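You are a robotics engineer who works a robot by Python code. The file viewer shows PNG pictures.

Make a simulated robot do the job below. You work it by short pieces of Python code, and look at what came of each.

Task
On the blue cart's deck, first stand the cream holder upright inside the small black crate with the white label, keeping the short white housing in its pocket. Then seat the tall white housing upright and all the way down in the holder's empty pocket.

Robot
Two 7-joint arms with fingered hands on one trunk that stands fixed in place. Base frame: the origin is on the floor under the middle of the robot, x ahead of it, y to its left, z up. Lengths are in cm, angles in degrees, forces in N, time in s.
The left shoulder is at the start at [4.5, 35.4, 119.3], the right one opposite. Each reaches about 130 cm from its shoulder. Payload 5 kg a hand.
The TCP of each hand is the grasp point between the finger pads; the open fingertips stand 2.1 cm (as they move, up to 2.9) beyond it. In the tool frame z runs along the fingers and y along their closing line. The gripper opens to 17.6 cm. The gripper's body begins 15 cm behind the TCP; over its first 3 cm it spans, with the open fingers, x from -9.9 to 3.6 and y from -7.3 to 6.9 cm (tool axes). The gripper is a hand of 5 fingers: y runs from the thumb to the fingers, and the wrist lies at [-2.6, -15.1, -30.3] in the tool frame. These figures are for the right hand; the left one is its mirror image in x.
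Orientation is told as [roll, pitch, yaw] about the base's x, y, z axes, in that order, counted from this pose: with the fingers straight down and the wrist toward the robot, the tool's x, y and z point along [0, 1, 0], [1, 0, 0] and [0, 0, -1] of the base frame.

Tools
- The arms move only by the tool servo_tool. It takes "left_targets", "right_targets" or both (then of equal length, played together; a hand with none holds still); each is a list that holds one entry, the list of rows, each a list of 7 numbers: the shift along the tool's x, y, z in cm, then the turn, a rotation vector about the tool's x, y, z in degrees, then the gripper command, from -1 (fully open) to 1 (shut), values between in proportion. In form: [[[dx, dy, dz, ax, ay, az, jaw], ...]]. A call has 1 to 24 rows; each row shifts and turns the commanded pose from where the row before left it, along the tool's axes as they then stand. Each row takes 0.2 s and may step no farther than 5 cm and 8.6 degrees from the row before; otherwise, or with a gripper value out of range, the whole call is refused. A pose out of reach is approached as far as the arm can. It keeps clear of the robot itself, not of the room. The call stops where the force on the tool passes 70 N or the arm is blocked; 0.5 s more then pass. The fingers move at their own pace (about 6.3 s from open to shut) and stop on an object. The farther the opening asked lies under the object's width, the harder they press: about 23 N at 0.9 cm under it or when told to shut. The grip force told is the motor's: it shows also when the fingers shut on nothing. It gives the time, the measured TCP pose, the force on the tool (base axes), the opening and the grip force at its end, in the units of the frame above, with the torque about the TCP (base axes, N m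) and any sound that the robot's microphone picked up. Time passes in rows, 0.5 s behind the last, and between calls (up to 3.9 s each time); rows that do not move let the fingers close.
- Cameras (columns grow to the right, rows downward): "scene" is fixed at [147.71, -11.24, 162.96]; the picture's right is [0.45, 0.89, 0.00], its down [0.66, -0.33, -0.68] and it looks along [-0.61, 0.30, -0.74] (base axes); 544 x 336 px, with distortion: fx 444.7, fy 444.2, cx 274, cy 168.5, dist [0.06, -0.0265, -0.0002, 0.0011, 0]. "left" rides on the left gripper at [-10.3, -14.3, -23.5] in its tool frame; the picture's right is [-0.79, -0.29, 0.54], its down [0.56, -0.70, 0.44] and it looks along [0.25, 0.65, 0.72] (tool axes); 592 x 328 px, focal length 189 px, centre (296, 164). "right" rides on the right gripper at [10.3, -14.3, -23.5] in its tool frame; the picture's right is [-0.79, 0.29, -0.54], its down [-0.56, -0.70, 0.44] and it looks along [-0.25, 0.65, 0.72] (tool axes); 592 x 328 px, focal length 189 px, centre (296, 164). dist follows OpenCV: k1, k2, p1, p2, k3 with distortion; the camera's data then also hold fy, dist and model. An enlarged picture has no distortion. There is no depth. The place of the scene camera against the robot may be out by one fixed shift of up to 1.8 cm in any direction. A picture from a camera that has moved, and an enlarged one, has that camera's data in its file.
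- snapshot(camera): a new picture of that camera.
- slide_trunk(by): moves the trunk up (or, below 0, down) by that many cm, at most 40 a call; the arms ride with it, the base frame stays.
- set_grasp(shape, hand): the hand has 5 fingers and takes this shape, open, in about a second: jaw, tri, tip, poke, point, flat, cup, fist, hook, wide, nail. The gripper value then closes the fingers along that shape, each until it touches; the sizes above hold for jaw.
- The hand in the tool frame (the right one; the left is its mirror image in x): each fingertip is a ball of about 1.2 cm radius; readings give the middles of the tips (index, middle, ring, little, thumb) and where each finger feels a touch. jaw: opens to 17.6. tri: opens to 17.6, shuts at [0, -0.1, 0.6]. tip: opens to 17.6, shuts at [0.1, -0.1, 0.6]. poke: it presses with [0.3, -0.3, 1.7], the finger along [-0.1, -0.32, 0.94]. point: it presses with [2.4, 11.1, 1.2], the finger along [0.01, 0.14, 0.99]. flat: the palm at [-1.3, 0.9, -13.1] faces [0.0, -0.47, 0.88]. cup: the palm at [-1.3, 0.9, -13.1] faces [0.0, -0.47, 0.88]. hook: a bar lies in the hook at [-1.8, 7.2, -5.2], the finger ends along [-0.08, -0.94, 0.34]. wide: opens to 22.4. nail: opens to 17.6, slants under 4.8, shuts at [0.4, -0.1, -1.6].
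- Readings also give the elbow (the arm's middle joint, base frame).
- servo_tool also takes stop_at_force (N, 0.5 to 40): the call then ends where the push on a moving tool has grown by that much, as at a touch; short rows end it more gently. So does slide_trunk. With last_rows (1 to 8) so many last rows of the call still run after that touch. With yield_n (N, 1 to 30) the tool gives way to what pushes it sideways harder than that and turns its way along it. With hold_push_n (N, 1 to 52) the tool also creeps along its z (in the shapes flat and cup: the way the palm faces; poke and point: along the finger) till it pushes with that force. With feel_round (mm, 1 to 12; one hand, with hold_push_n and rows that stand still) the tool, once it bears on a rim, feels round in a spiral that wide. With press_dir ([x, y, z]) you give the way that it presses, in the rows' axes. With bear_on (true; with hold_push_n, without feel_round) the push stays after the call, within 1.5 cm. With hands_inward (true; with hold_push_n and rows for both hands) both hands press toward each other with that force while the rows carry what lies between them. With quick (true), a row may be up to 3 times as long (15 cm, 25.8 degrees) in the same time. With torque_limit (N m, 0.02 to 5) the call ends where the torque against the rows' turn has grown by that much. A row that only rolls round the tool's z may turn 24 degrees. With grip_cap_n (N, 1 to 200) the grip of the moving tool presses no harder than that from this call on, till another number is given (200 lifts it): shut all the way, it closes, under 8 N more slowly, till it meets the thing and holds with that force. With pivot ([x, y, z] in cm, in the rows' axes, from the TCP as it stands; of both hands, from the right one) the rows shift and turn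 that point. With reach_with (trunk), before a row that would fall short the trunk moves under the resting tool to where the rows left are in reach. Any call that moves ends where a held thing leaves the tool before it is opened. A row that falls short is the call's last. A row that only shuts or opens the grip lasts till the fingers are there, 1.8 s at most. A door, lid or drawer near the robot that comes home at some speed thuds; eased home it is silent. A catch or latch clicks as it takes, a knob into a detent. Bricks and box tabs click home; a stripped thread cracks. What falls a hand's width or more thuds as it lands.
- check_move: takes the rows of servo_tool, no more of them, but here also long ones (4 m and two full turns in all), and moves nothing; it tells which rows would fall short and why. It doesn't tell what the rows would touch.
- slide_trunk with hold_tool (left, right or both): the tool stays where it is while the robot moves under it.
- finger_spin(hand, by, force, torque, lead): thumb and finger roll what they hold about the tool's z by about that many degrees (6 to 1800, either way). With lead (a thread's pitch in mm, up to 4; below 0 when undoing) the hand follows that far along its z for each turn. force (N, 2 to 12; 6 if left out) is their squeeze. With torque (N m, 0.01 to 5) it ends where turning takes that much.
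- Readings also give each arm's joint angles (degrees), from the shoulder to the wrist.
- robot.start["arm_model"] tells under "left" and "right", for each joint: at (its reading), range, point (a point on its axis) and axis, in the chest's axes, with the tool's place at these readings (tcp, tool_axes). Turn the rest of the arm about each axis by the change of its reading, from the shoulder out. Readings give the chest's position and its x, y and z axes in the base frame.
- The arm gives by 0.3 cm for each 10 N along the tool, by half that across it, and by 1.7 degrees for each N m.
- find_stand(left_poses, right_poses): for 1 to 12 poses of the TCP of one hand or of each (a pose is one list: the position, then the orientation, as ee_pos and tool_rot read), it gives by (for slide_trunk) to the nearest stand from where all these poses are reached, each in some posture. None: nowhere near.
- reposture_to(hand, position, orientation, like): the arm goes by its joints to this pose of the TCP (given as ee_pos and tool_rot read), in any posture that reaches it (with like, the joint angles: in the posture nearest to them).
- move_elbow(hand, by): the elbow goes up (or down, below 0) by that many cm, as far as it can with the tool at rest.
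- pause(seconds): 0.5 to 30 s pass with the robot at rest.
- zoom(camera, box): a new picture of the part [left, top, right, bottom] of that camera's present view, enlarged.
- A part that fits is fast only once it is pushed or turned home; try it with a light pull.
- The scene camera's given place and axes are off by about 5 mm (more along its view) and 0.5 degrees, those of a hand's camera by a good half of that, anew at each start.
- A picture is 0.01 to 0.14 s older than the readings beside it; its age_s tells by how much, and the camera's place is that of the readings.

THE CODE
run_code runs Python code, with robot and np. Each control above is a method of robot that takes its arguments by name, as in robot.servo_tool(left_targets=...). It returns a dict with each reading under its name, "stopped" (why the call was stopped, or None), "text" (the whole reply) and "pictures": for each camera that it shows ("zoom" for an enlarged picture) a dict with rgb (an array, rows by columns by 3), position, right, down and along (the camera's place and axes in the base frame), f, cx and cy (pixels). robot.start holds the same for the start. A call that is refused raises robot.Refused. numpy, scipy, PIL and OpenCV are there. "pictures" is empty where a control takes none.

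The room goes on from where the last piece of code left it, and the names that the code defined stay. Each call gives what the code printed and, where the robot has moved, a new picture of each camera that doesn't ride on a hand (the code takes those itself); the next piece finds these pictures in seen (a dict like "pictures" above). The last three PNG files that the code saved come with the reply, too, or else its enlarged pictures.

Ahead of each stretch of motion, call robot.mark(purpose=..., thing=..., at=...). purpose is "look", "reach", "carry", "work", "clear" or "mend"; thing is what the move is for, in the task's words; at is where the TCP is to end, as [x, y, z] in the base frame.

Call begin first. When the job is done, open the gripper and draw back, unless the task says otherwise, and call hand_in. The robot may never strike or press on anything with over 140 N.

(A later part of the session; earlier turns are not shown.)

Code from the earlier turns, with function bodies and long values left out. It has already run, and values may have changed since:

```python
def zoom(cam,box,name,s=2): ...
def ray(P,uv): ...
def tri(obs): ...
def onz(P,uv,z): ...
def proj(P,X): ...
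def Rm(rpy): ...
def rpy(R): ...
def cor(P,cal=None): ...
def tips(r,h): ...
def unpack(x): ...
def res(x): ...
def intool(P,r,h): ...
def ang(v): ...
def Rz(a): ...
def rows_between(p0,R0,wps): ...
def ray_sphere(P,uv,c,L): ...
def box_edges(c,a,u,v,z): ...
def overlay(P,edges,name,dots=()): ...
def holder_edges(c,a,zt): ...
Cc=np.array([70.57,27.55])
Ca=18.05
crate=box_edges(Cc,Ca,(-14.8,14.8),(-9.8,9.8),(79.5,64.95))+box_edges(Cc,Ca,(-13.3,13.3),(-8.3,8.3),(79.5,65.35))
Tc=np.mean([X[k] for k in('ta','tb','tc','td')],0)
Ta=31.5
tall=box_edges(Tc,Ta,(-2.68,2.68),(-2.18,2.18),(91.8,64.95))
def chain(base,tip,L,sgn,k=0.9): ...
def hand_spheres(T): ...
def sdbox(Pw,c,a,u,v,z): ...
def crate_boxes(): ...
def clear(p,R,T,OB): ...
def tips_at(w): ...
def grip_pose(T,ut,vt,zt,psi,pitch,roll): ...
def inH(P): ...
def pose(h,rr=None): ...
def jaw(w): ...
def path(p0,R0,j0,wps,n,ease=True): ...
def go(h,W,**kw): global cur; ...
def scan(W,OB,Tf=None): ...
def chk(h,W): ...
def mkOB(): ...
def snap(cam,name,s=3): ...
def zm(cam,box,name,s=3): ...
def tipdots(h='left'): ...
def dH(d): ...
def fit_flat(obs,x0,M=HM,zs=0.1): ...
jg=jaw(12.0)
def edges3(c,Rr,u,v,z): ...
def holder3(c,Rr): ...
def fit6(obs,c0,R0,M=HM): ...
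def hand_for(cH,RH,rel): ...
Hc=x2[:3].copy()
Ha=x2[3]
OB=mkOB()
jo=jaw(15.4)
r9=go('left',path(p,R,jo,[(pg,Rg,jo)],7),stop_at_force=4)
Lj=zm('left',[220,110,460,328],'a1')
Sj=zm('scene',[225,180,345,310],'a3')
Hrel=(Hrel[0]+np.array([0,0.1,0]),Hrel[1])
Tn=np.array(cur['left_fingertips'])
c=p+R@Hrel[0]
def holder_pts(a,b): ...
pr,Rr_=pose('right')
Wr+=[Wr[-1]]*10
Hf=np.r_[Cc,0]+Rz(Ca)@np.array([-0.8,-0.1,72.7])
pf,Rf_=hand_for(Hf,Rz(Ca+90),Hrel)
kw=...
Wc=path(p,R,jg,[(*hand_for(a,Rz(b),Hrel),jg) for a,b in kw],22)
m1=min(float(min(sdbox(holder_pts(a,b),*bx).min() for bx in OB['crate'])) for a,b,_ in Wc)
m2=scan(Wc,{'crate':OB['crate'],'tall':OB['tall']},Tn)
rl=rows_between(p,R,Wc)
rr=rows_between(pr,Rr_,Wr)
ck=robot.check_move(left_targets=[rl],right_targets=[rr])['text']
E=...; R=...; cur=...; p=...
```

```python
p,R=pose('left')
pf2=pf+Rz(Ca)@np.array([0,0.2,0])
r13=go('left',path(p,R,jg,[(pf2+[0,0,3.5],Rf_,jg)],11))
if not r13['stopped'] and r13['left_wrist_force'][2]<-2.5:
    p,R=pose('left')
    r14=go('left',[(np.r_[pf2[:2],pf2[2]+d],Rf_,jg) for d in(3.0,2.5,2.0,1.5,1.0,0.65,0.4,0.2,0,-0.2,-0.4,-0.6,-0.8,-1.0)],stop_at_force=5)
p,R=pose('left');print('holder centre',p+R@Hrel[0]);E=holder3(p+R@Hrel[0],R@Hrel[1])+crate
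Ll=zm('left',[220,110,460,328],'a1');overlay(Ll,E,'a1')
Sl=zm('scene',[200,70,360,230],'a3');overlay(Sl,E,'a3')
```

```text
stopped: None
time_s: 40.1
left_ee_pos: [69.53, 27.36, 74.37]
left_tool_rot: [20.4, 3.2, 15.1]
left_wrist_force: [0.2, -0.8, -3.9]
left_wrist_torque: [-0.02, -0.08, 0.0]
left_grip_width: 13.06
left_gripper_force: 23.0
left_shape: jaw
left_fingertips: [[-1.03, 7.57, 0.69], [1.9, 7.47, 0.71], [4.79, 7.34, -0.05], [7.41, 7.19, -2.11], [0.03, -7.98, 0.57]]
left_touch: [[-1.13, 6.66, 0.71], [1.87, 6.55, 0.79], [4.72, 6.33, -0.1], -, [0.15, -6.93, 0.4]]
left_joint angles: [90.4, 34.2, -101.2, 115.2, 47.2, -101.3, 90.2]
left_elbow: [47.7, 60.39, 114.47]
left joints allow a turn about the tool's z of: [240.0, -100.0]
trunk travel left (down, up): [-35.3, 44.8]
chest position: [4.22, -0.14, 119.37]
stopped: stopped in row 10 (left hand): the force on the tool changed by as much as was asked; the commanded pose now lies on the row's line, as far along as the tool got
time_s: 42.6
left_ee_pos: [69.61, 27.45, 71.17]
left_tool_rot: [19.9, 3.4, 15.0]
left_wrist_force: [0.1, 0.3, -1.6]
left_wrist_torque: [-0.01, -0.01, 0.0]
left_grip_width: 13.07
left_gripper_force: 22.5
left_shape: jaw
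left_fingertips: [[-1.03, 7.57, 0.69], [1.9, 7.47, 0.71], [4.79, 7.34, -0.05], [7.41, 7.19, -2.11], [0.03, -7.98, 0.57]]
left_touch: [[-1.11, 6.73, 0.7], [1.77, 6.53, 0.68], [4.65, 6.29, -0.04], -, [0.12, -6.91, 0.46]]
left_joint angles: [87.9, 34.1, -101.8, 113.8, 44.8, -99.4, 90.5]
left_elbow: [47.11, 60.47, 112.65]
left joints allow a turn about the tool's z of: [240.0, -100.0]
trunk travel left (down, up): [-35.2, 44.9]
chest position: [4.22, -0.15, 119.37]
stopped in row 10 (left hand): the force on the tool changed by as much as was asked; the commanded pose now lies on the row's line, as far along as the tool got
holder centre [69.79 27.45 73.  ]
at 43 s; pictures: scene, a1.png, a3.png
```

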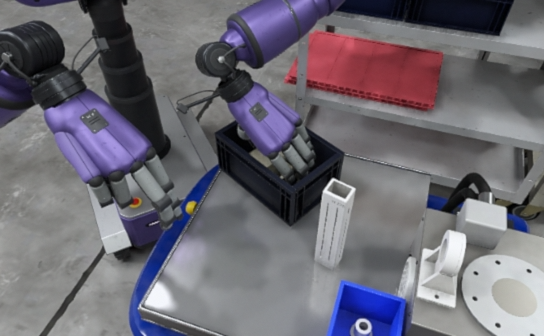

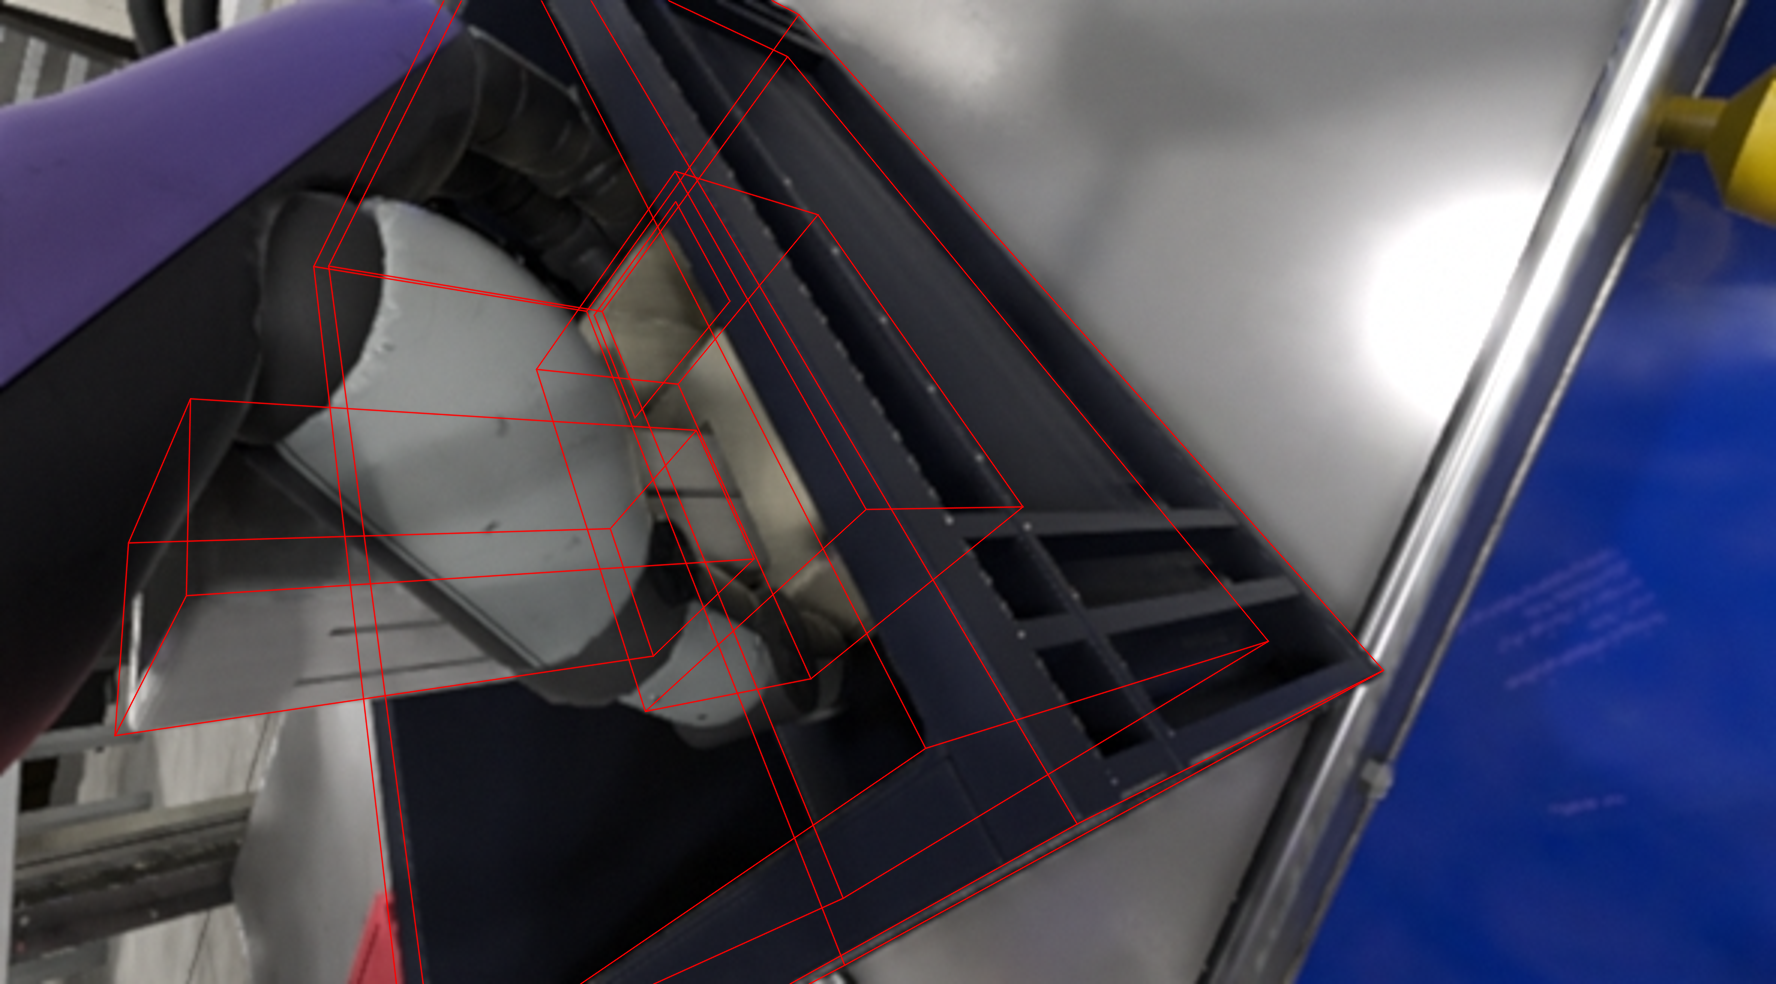

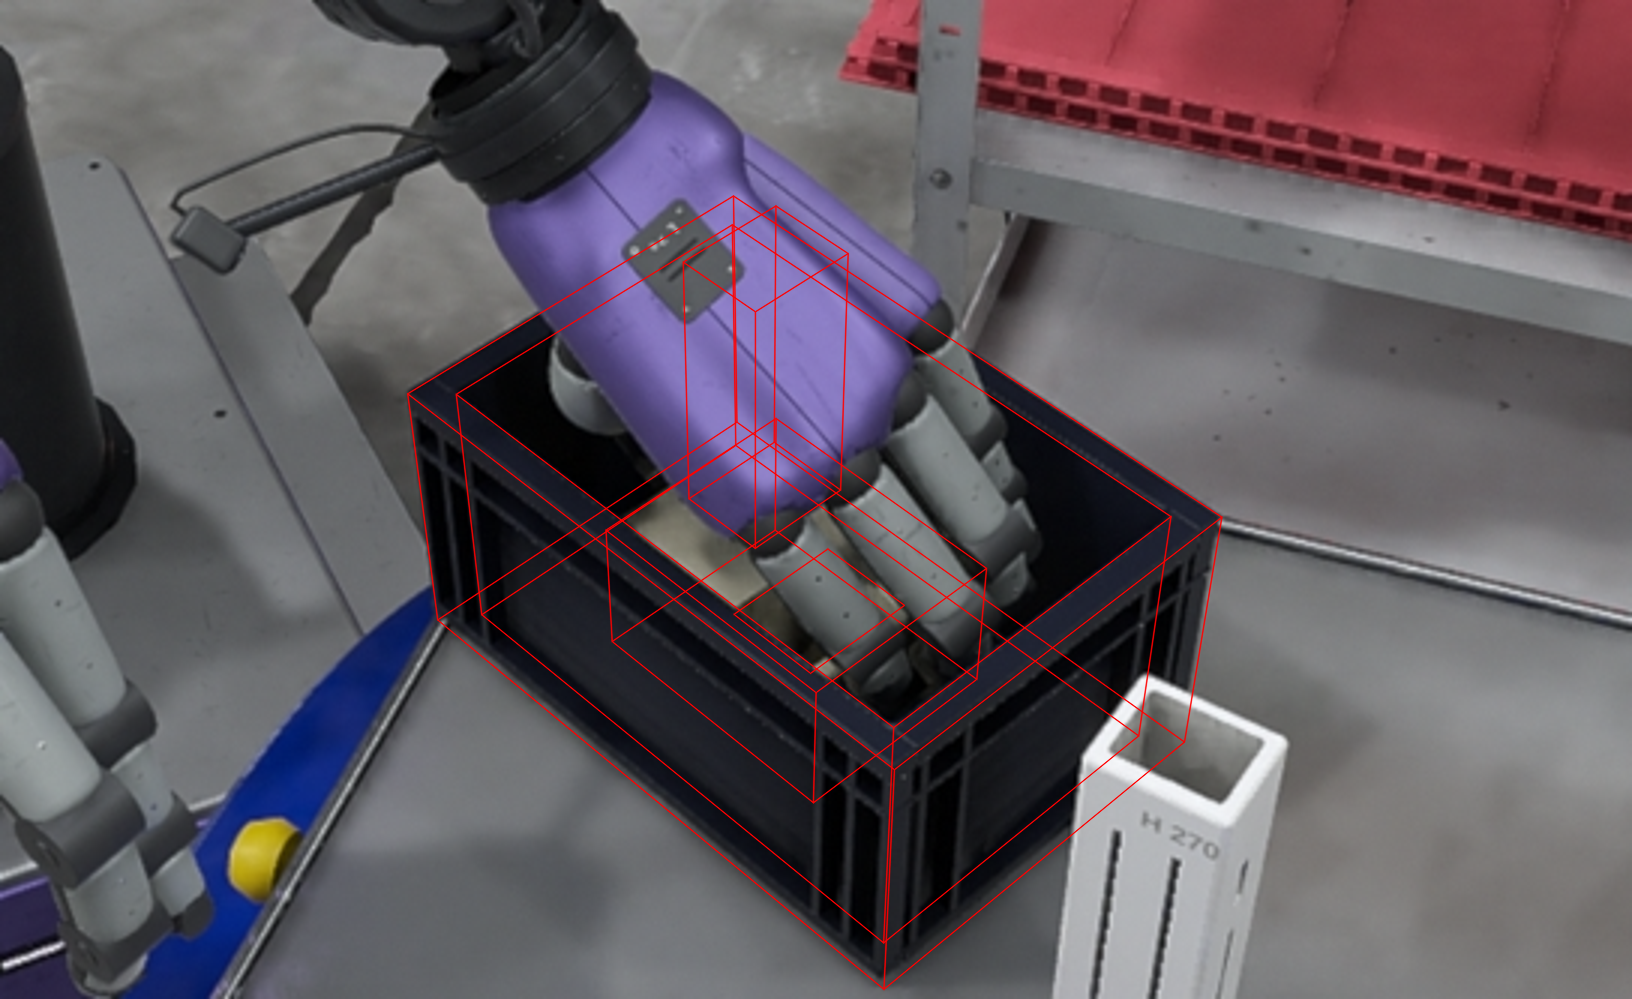

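```python
p,R=pose('left');Hc=p+R@Hrel[0];Ha=ang((R@Hrel[1])[:,0]);ZT=Hc[2];print(Hc,Ha)
def mkOB(): return {'crate':crate_boxes(),'holder':[(Hc,Ha,(-5.3,5.3),(-6.72,6.7),(65,ZT))],'ledge':[(Hc,Ha,(-2.4,2.6),(-7.2,-6.7),(ZT-1.1,ZT-0.6))],'short':[(Hc,Ha,(-1.25,4.12),(1.25,5.6),(72,ZT+13.9))],'tall':[(Tc,Ta,(-2.68,2.68),(-2.18,2.18),(65,91.8))]}
OB=mkOB()
Rt=Rm([0,0,Ta-90]);ptall=np.r_[Tc[:2],88.9]-Rt@np.array([0.3,-0.1,0])
Pk=Hc+Rz(Ha)@np.array([-1.82,-3.39,0]);Ri=Rm([0,0,Ha-90]);pins=np.r_[Pk[:2],ZT-6.1+23.95]-Ri@np.array([0.3,-0.1,0])
print(ptall,pins)
j9=jaw(8.5)
Wo=path(p,R,jo,[(p+dH([-0.6,0.15,6]),R,jo),(p+dH([-2,0.3,15]),Rm([16,2.5,13]),jo),(np.array([74.5,26.5,94.5]),Rm([9,1,0]),jaw(13.5)),(np.array([87,27,99]),Rm([2,0,-35]),jaw(10.5)),(ptall+[-2.5,0,9.3],Rm([0,0,Ta-87]),j9),(ptall+[0,0,6.5],Rt,j9)],24)
def tips_at(w):
    h=w/2+1.2
    return np.array([[-1.1,h,0.75],[1.9,h,0.7],[4.8,h+0.1,0.0],[7.5,h,-2.3],[0,-h-0.2,0.6]])
print(scan(Wo,OB));print([clear(a,b,tips_at((1-j_)*8.8),{'s':OB['short']})['s'][0] for a,b,j_ in Wo])
chk('left',Wo)
rest=[(ptall,Rt,0),(ptall+[0,0,10],Rt,0),(np.array([90,27,106]),Rm([0,0,-30]),0),(np.r_[pins[:2],106],Ri,0),(pins,Ri,0),(pins+[0,0,10],Ri,0)]
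print(robot.check_move(left_targets=[rows_between(p,R,Wo[1::2]+rest)])['text'])
```

```text
[69.79 27.45 73.  ] 107.93182066638076
[99.62 26.64 88.9 ] [73.76 26.51 90.85]
{'crate': (1.27, 'little2', 0), 'holder': (0.6, 'index2', 2), 'ledge': (0.17, 'index2', 1), 'short': (0.83, 'thumb1', 0), 'tall': (3.21, 'index2', 23)}
[(0.83, 'thumb1'), (0.9, 'thumb1'), (1.03, 'thumb1'), (1.22, 'thumb1'), (1.51, 'thumb1'), (1.92, 'thumb1'), (2.36, 'thumb2'), (2.34, 'thumb2'), (2.77, 'thumb2'), (4.57, 'thumb2'), (6.1, 'thumb2'), (7.26, 'thumb2'), (8.76, 'thumb2'), (10.73, 'thumb2'), (12.98, 'thumb2'), (15.31, 'thumb2'), (17.61, 'thumb2'), (20.19, 'thumb2'), (22.88, 'thumb2'), (25.22, 'thumb2'), (26.78, 'thumb2'), (27.5, 'thumb2'), (27.88, 'thumb2'), (28.05, 'thumb2')]
max step 3.0752037326574273 6.788540175513197
every row is in reach
left fingertips at the last pose, as now bent (base frame): [[102.7, 19.7, 94.6], [105.2, 21.3, 94.6], [107.5, 23.0, 95.3], [109.7, 24.4, 97.4], [95.4, 33.5, 94.7]]
every row is in reach
left fingertips at the last pose, as now bent (base frame): [[81.3, 27.9, 100.1], [80.3, 30.6, 100.1], [79.2, 33.3, 100.8], [78.3, 35.7, 102.9], [66.1, 24.0, 100.2]]
at 43 s; pictures: scene
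```

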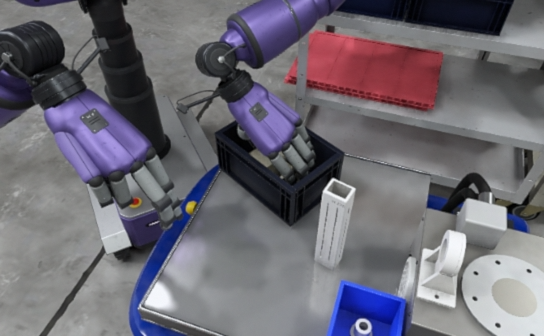

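```python
jo=jaw(15.8)
pw,Rw=np.array([74.0,26.3,94.5]),Rm([9,1,2])
robot.mark(purpose='clear',thing='cream holder',at=[float(x) for x in pw])
r15=go('left',[(p,R,jo)])
p,R=pose('left')
Wo=path(p,R,jo,[(p+dH([-0.6,-0.1,6]),R,jo),(p+dH([-2,0.1,15]),Rm([16,2.5,13]),jo),(pw,Rw,jaw(14))],14)
print(scan(Wo,OB))
if 'left_touch' not in r15['text']:
    r16=go('left',Wo)
E=holder3(Hc,Rz(Ha))+crate
Lm=zm('left',[280,150,450,300],'a1');overlay(Lm,E,'a1')
Sm=zm('scene',[240,100,320,200],'a3');overlay(Sm,holder3(Hc,Rz(Ha)),'a3')
```

```text
stopped: None
time_s: 43.9
left_ee_pos: [69.58, 27.41, 71.17]
left_tool_rot: [19.9, 3.4, 15.0]
left_wrist_force: [0.0, -0.1, -0.1]
left_mean force: [0.16, 0.19, -0.35]
left_wrist_torque: [-0.01, -0.01, 0.01]
left_grip_width: 15.98
left_gripper_force: 0.0
left_shape: jaw
left_fingertips: [[-1.07, 9.15, 0.73], [1.84, 9.11, 0.7], [4.81, 9.2, 0.03], [7.53, 9.08, -2.9], [-0.05, -9.24, 0.61]]
left_joint angles: [87.8, 34.0, -101.9, 113.8, 44.8, -99.5, 90.5]
left_elbow: [47.61, 60.37, 112.54]
left joints allow a turn about the tool's z of: [240.0, -100.0]
trunk travel left (down, up): [-35.2, 44.9]
chest position: [4.21, -0.15, 119.38]
{'crate': (1.31, 'little2', 0), 'holder': (0.64, 'index1', 0), 'ledge': (0.26, 'index2', 0), 'short': (0.71, 'thumb1', 0), 'tall': (11.81, 'middle1', 13)}
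stopped: None
time_s: 47.2
left_ee_pos: [74.04, 26.47, 94.51]
left_tool_rot: [9.2, 1.1, 2.0]
left_wrist_force: [0.3, 0.1, -0.2]
left_wrist_torque: [0.01, -0.02, -0.01]
left_grip_width: 13.84
left_gripper_force: 0.0
left_shape: jaw
left_fingertips: [[-0.97, 8.2, 0.67], [1.84, 8.22, 0.75], [4.76, 8.32, -0.06], [7.55, 8.53, -2.63], [-0.02, -8.45, 0.45]]
left_joint angles: [100.0, 43.8, -87.2, 119.2, 57.9, -92.7, 72.4]
left_elbow: [42.84, 67.42, 122.41]
left joints allow a turn about the tool's z of: [220.0, -130.0]
trunk travel left (down, up): [-35.2, 44.9]
chest position: [4.11, 0.05, 119.71]
at 47 s; pictures: scene, a1.png, a3.png
```

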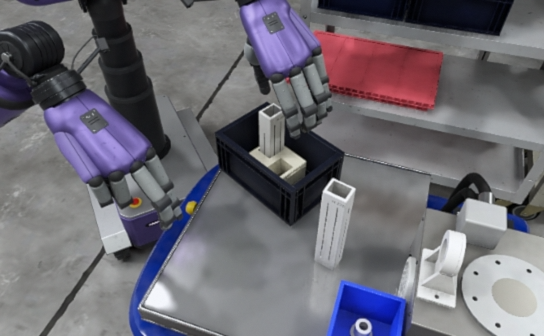

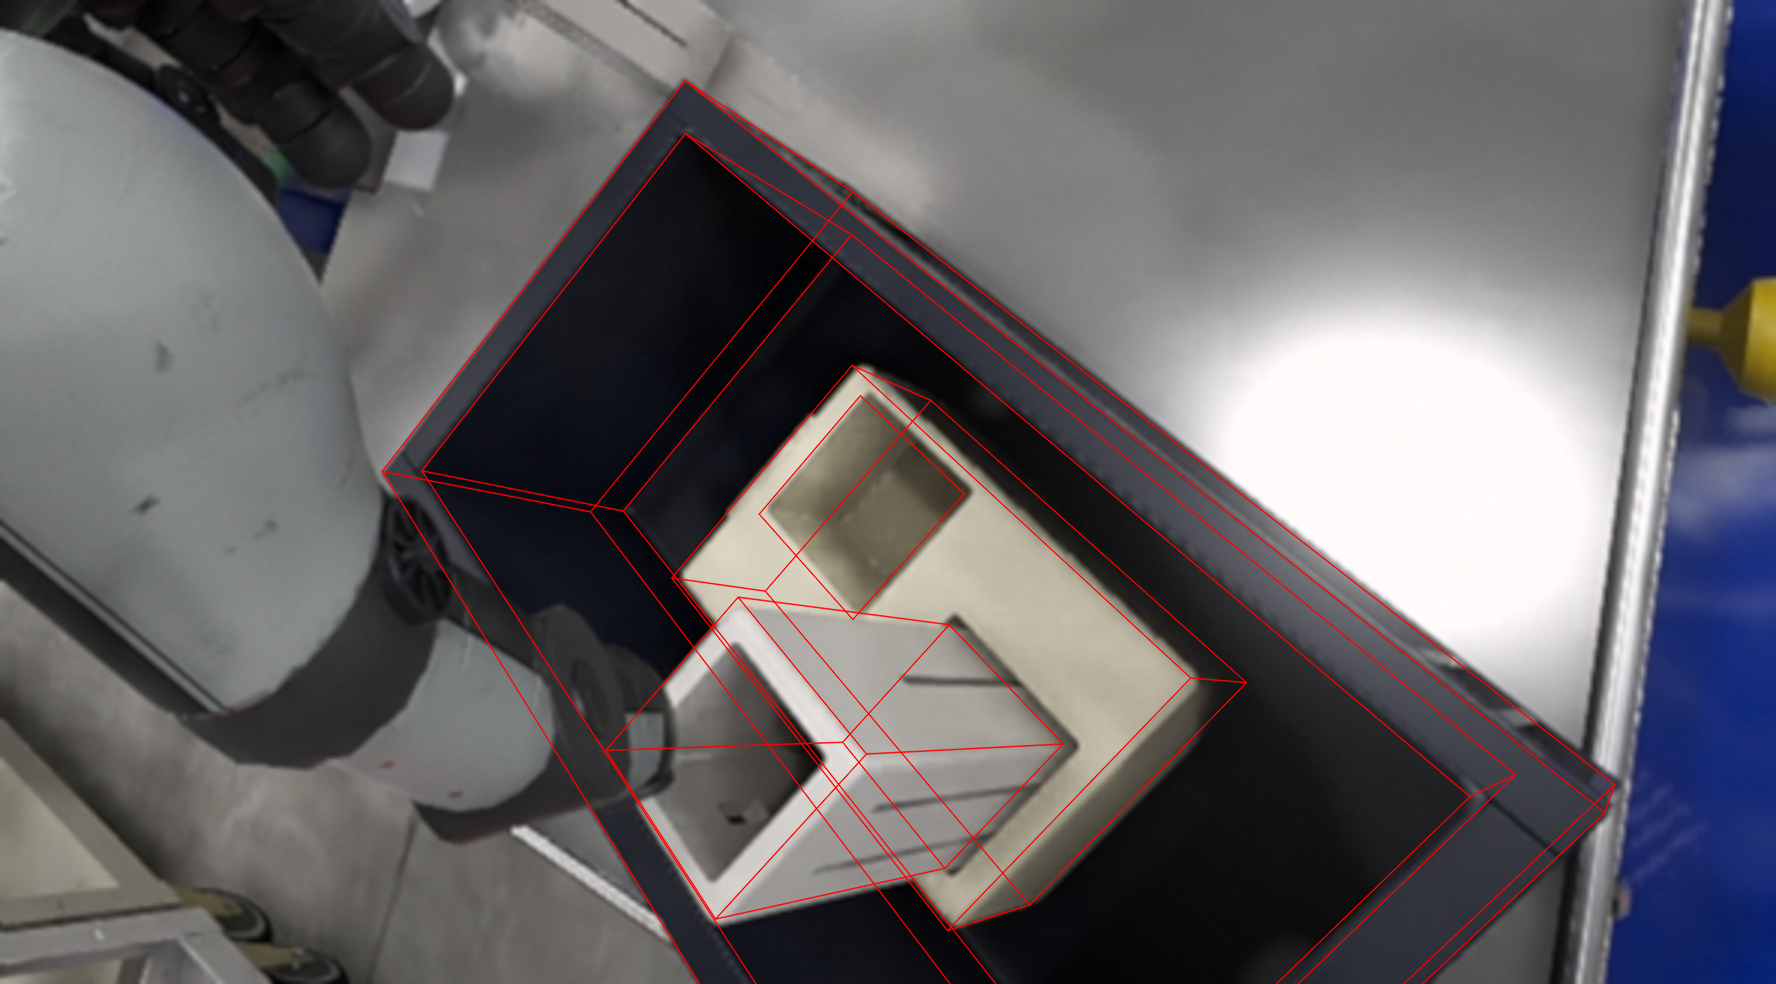

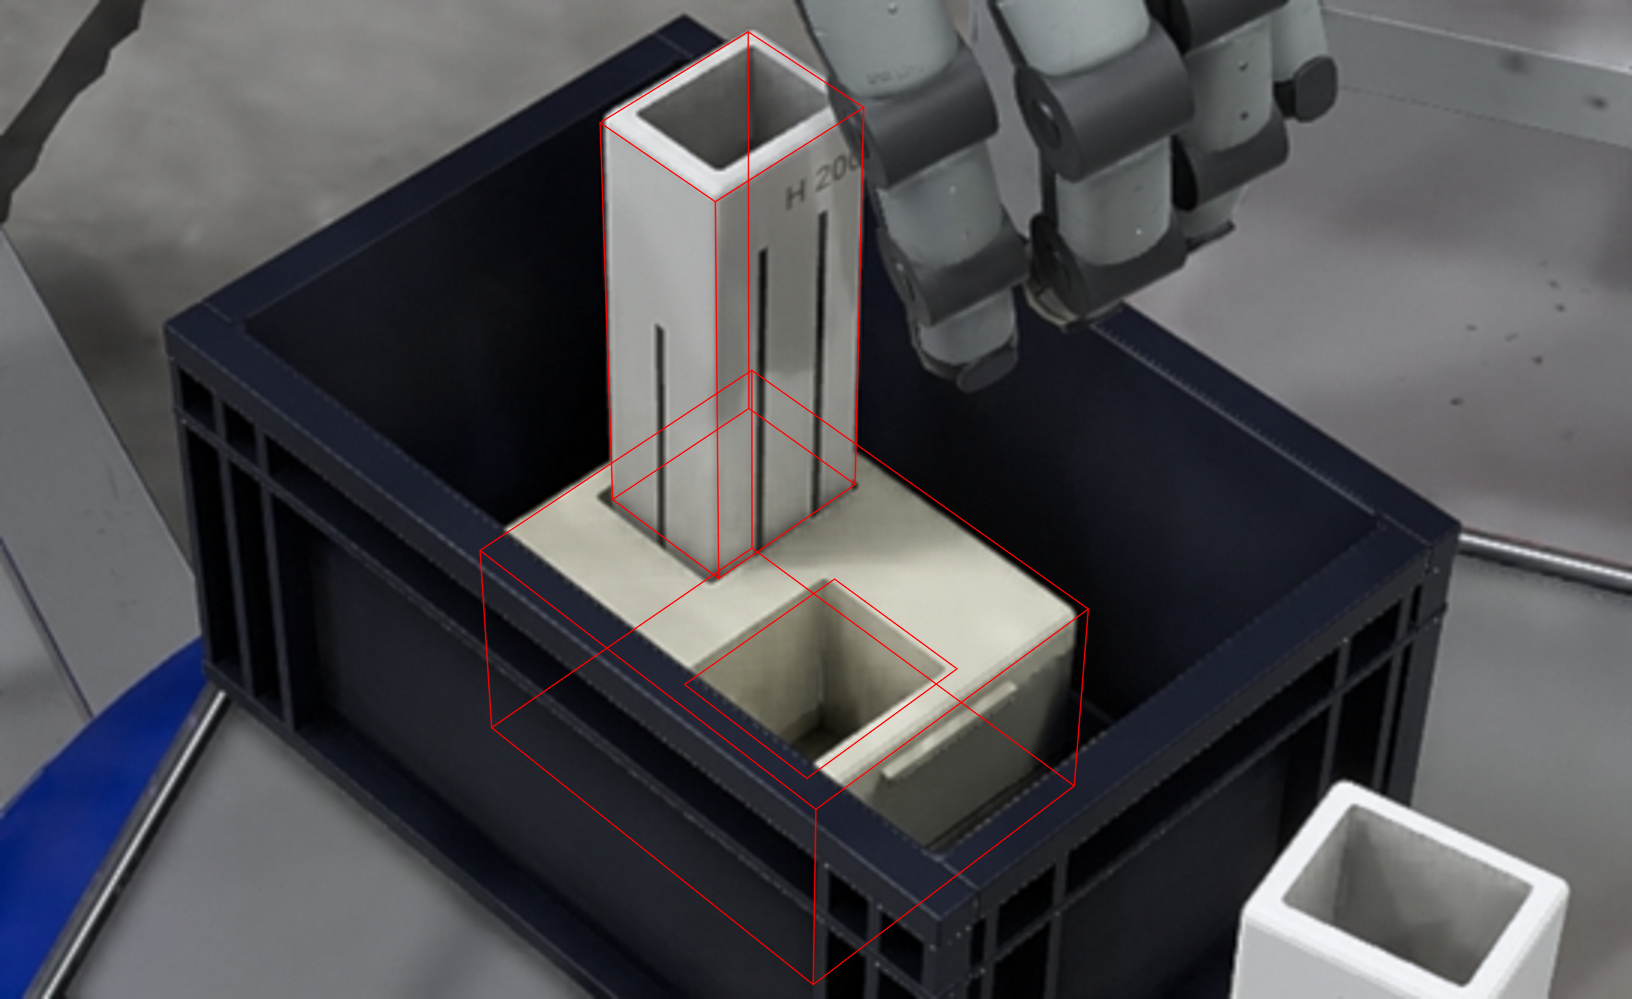

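```python
oL=[(Lm,'pD',(868,392)),(Lm,'pA',(974,491)),(Lm,'pC',(766,510)),(Lm,'pB',(860,615)),(Lm,'qd',(954,612)),(Lm,'qa',(1081,747))]
oS=[(Sm,'pB',(825,578)),(Sm,'pC',(947,668)),(Sm,'qd',(712,584)),(Sm,'qa',(596,496)),(Sm,'qc',(859,487)),(Sm,'C',(1077,611))]
x0=np.r_[Hc,Ha]
xL,xS,x3=fit_flat(oL,x0),fit_flat(oS,x0),fit_flat(oL+oS,x0);print(xL,xS,x3)
Hc=x3[:3].copy();Ha=x3[3];ZT=Hc[2];OB=mkOB()
p,R=pose('left')
W=path(p,R,jaw(14),[(np.array([87,27,98.5]),Rm([3,0,-35]),jaw(10.5)),(ptall+[-2.5,0,8.6],Rm([0,0,Ta-87]),j9),(ptall+[0,0,6],Rt,j9)],15)
print(scan(W,OB));chk('left',W)
robot.mark(purpose='reach',thing='tall white housing',at=[float(x) for x in ptall])
r17=go('left',W)
Ln=zm('left',[260,120,450,300],'a1');overlay(Ln,tall,'a1')
Rn=zm('right',[190,0,320,120],'a2');overlay(Rn,tall,'a2',tipdots())
Sn=zm('scene',[280,120,400,280],'a3');overlay(Sn,tall,'a3',tipdots())
```

```text
res px [ 1.  0. -0.  1.  0. -0. -1.  2.  1.  0. -1. -2.]
res px [ 1.  0. -0.  1. -1.  0.  1.  1. -0. -2. -0. -0.]
res px [ 1.  1. -1.  2. -1.  0. -2.  2.  0.  1. -2. -1.  0.  1. -1.  2. -2.  1. -0.  1. -1. -1. -1.  0.]
[ 69.73  27.18  73.02 107.16] [ 69.65  27.27  73.   107.1 ] [ 69.72  27.2   73.07 107.12]
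{'crate': (13.22, 'index2', 0), 'holder': (20.0, 'thumb2', 0), 'ledge': (20.73, 'index2', 0), 'short': (6.1, 'thumb2', 0), 'tall': (2.91, 'index2', 14)}
max step 2.4292738193853802 6.011172633848211
every row is in reach
left fingertips at the last pose, as now bent (base frame): [[103.0, 19.1, 94.1], [105.5, 20.6, 94.2], [108.0, 22.0, 94.9], [110.4, 23.3, 97.5], [95.2, 33.7, 94.3]]
stopped: None
time_s: 50.9
left_ee_pos: [99.56, 26.49, 94.81]
left_tool_rot: [0.1, -0.1, -58.5]
left_wrist_force: [-0.9, -0.6, -1.2]
left_wrist_torque: [-0.02, -0.04, 0.01]
left_grip_width: 8.57
left_gripper_force: 0.0
left_shape: jaw
left_fingertips: [[-1.04, 5.51, 0.69], [1.87, 5.56, 0.64], [4.83, 5.64, 0.06], [7.36, 6.0, -2.26], [0.02, -5.66, 0.55]]
left_joint angles: [93.2, 29.7, -74.4, 56.4, 100.4, -69.0, -35.1]
left_elbow: [49.72, 57.12, 118.32]
left joints allow a turn about the tool's z of: [20.0, -150.0]
trunk travel left (down, up): [-35.2, 44.9]
chest position: [4.16, -0.02, 119.35]
at 51 s; pictures: scene, a1.png, a2.png, a3.png
```

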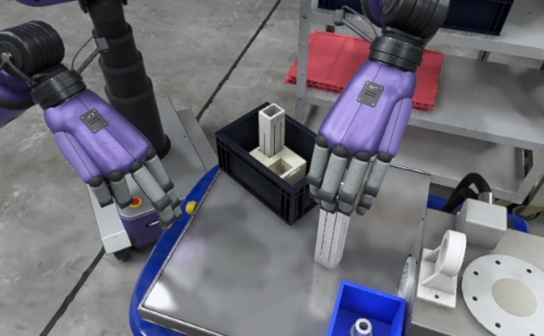

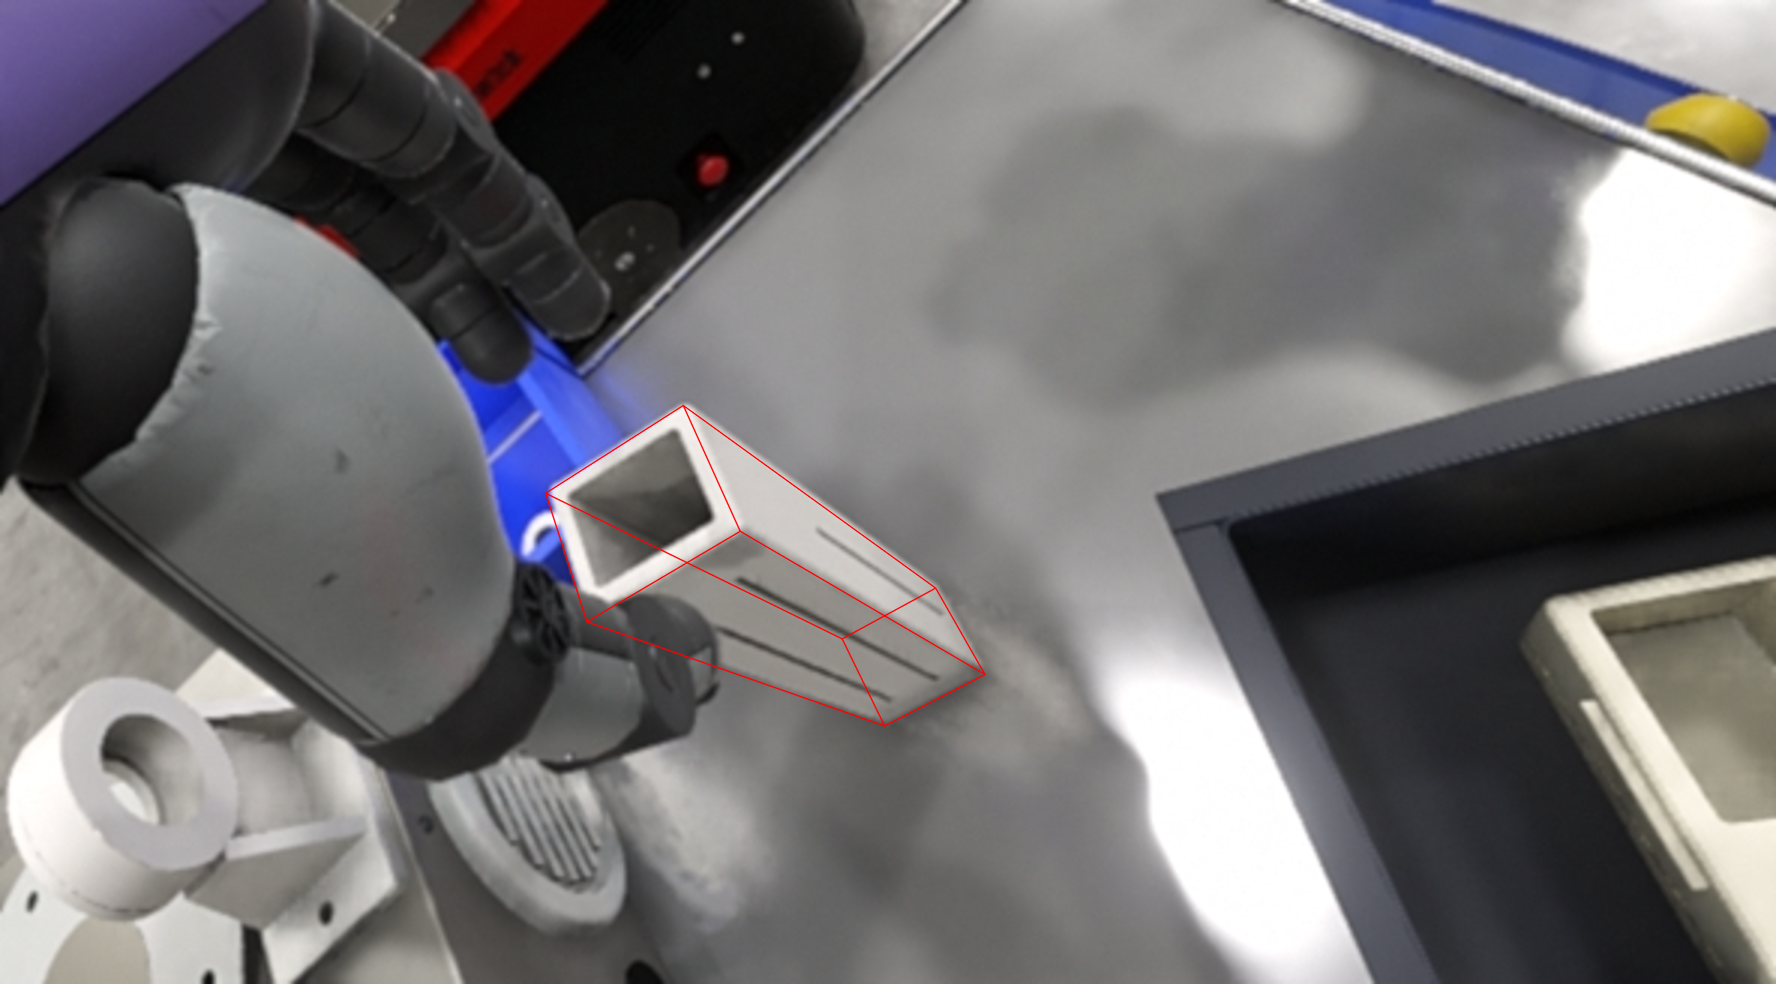

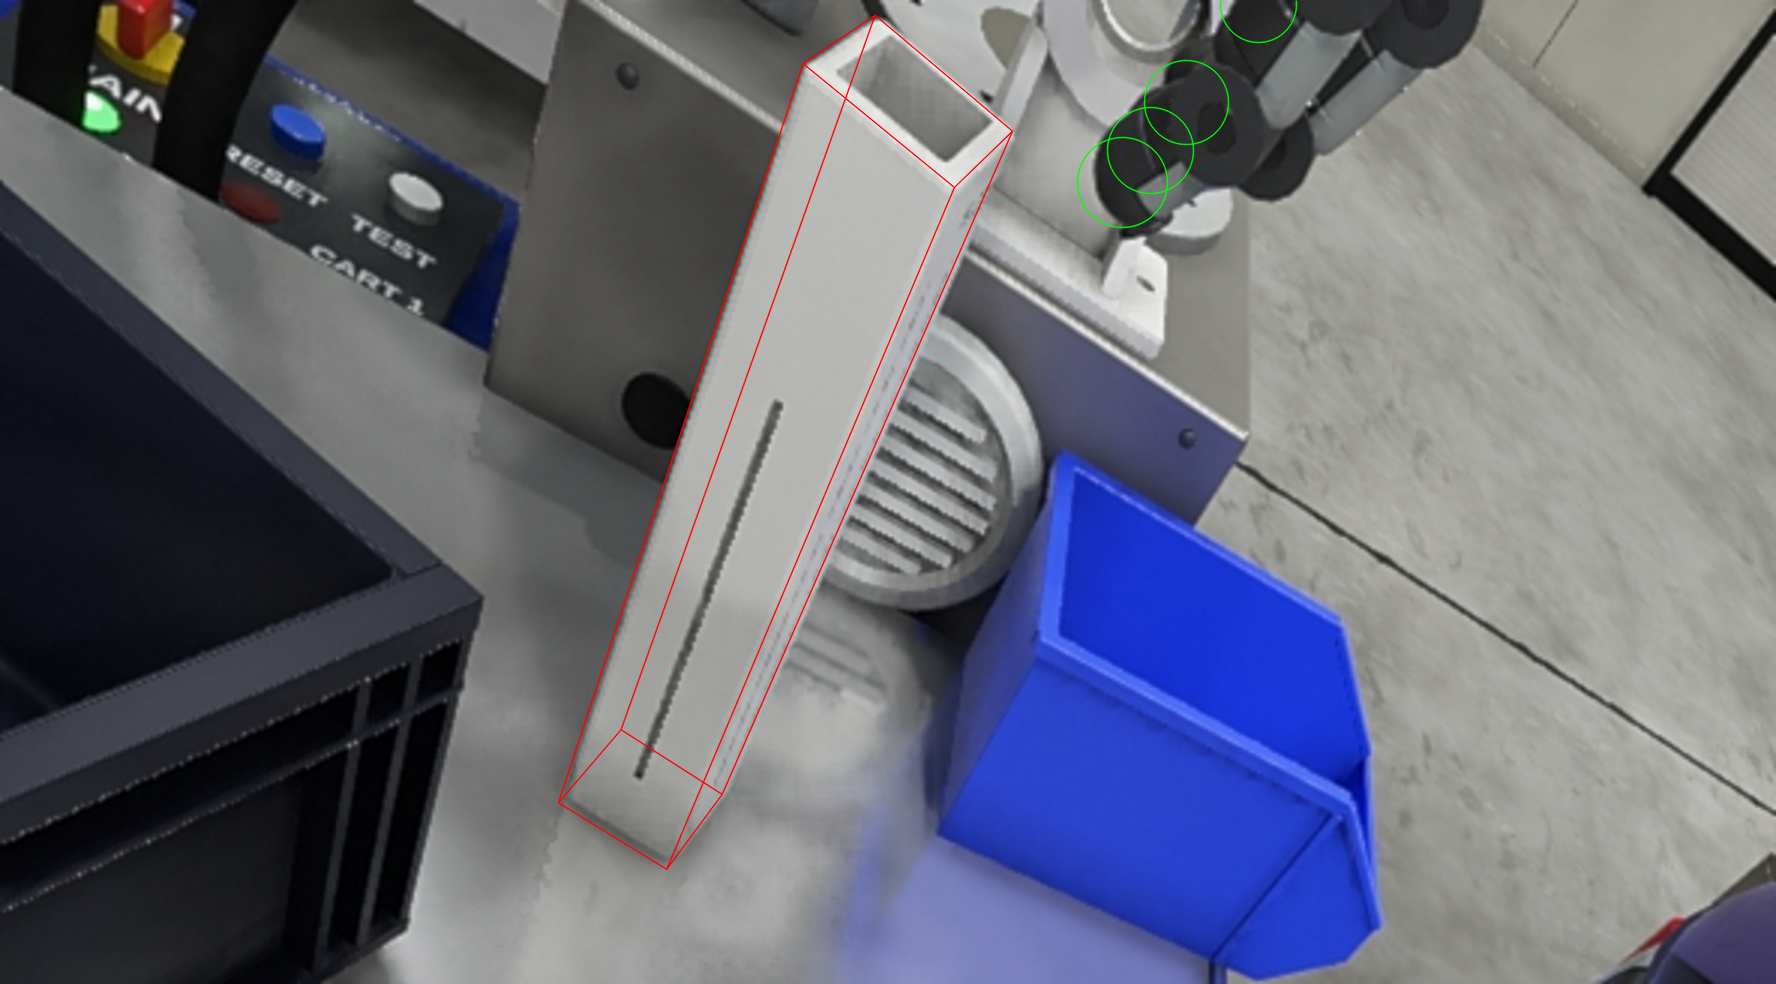

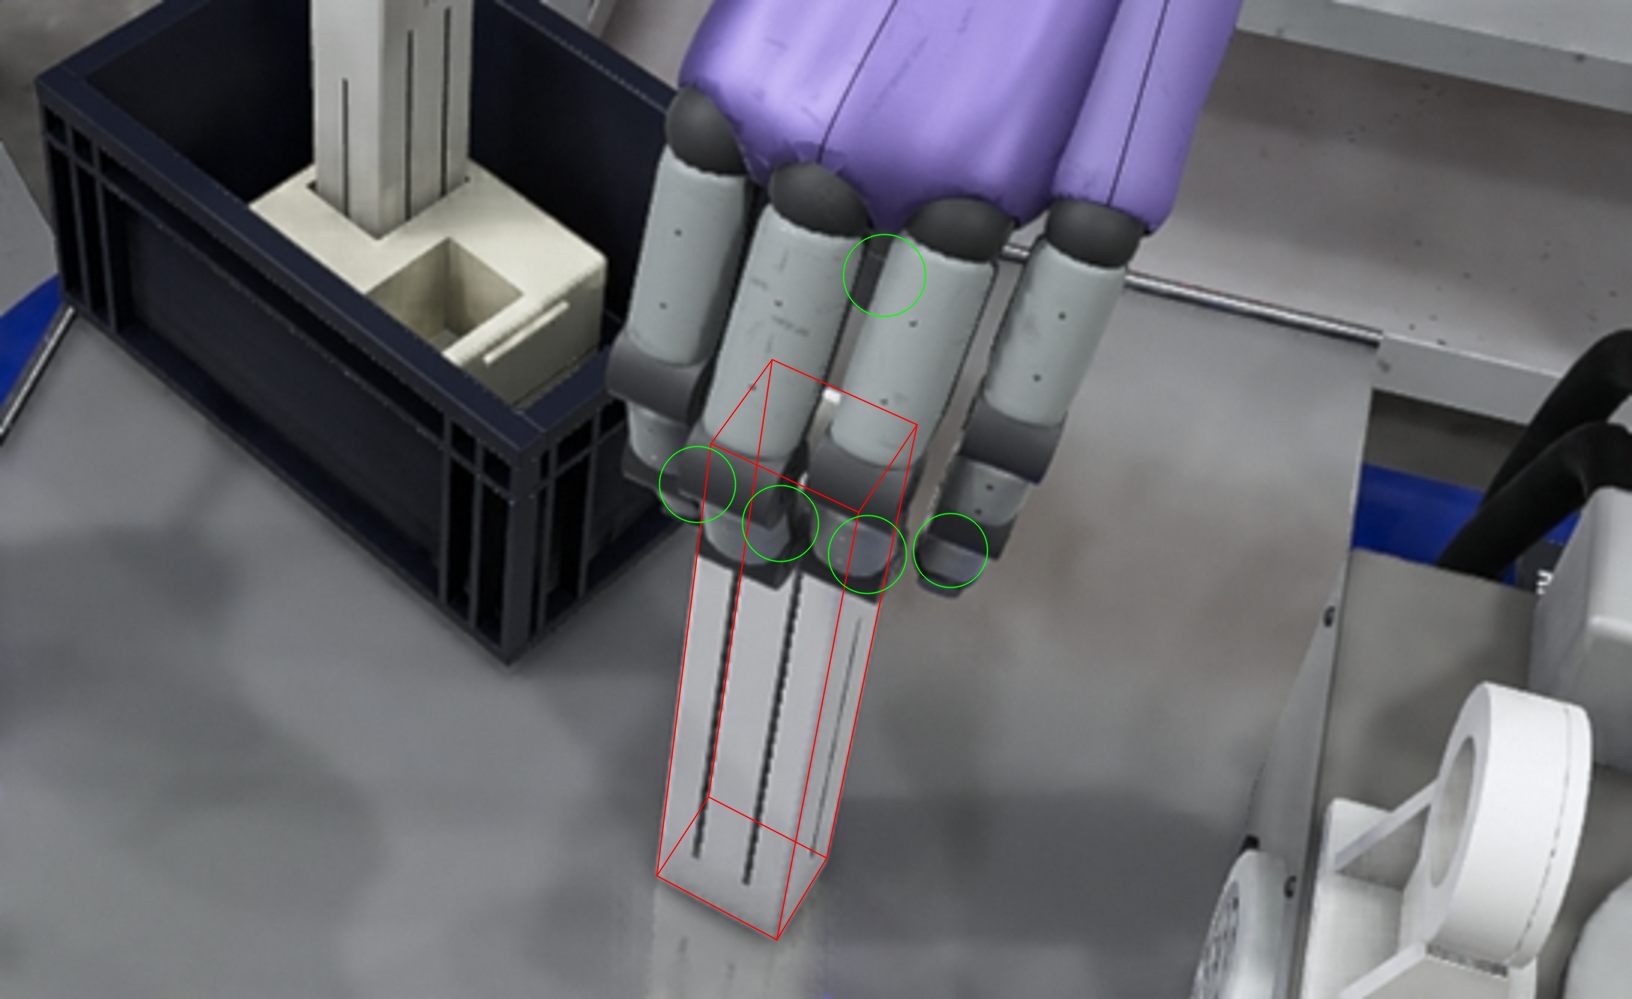

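```python
p,R=pose('left')
ptall=np.r_[Tc[:2],88.9]-Rt@np.array([0.35,-0.1,0])
jt=jaw(3.1)
W=path(p,R,j9,[(ptall,Rt,jaw(6.6))],7)+[(ptall,Rt,jt)]*3
r18=go('left',W)
Lo=zm('left',[260,120,450,300],'a1');overlay(Lo,tall,'a1')
Ro=zm('right',[190,0,320,120],'a2');overlay(Ro,tall,'a2',tipdots())
```

```text
stopped: None
time_s: 54.0
left_ee_pos: [99.66, 26.81, 88.9]
left_tool_rot: [-0.2, 0.0, -58.6]
left_wrist_force: [-0.1, -0.1, -0.1]
left_mean force: [0.06, 0.46, 0.01]
left_wrist_torque: [0.0, 0.05, -0.02]
left_grip_width: 4.11
left_gripper_force: 22.9
left_shape: jaw
left_fingertips: [[-1.01, 3.25, 0.74], [1.95, 3.26, 0.62], [4.76, 2.71, -0.03], [7.4, 3.09, -2.25], [-0.06, -3.4, 0.37]]
left_touch: [[-0.97, 2.21, 0.69], [1.92, 2.15, 0.6], -, -, [0.01, -2.31, 0.5]]
left_joint angles: [89.9, 29.9, -75.4, 56.4, 100.4, -65.7, -36.9]
left_elbow: [49.27, 57.43, 115.72]
left joints allow a turn about the tool's z of: [20.0, -150.0]
trunk travel left (down, up): [-35.2, 44.9]
chest position: [4.15, -0.02, 119.39]
at 54 s; pictures: scene, a1.png, a2.png
```

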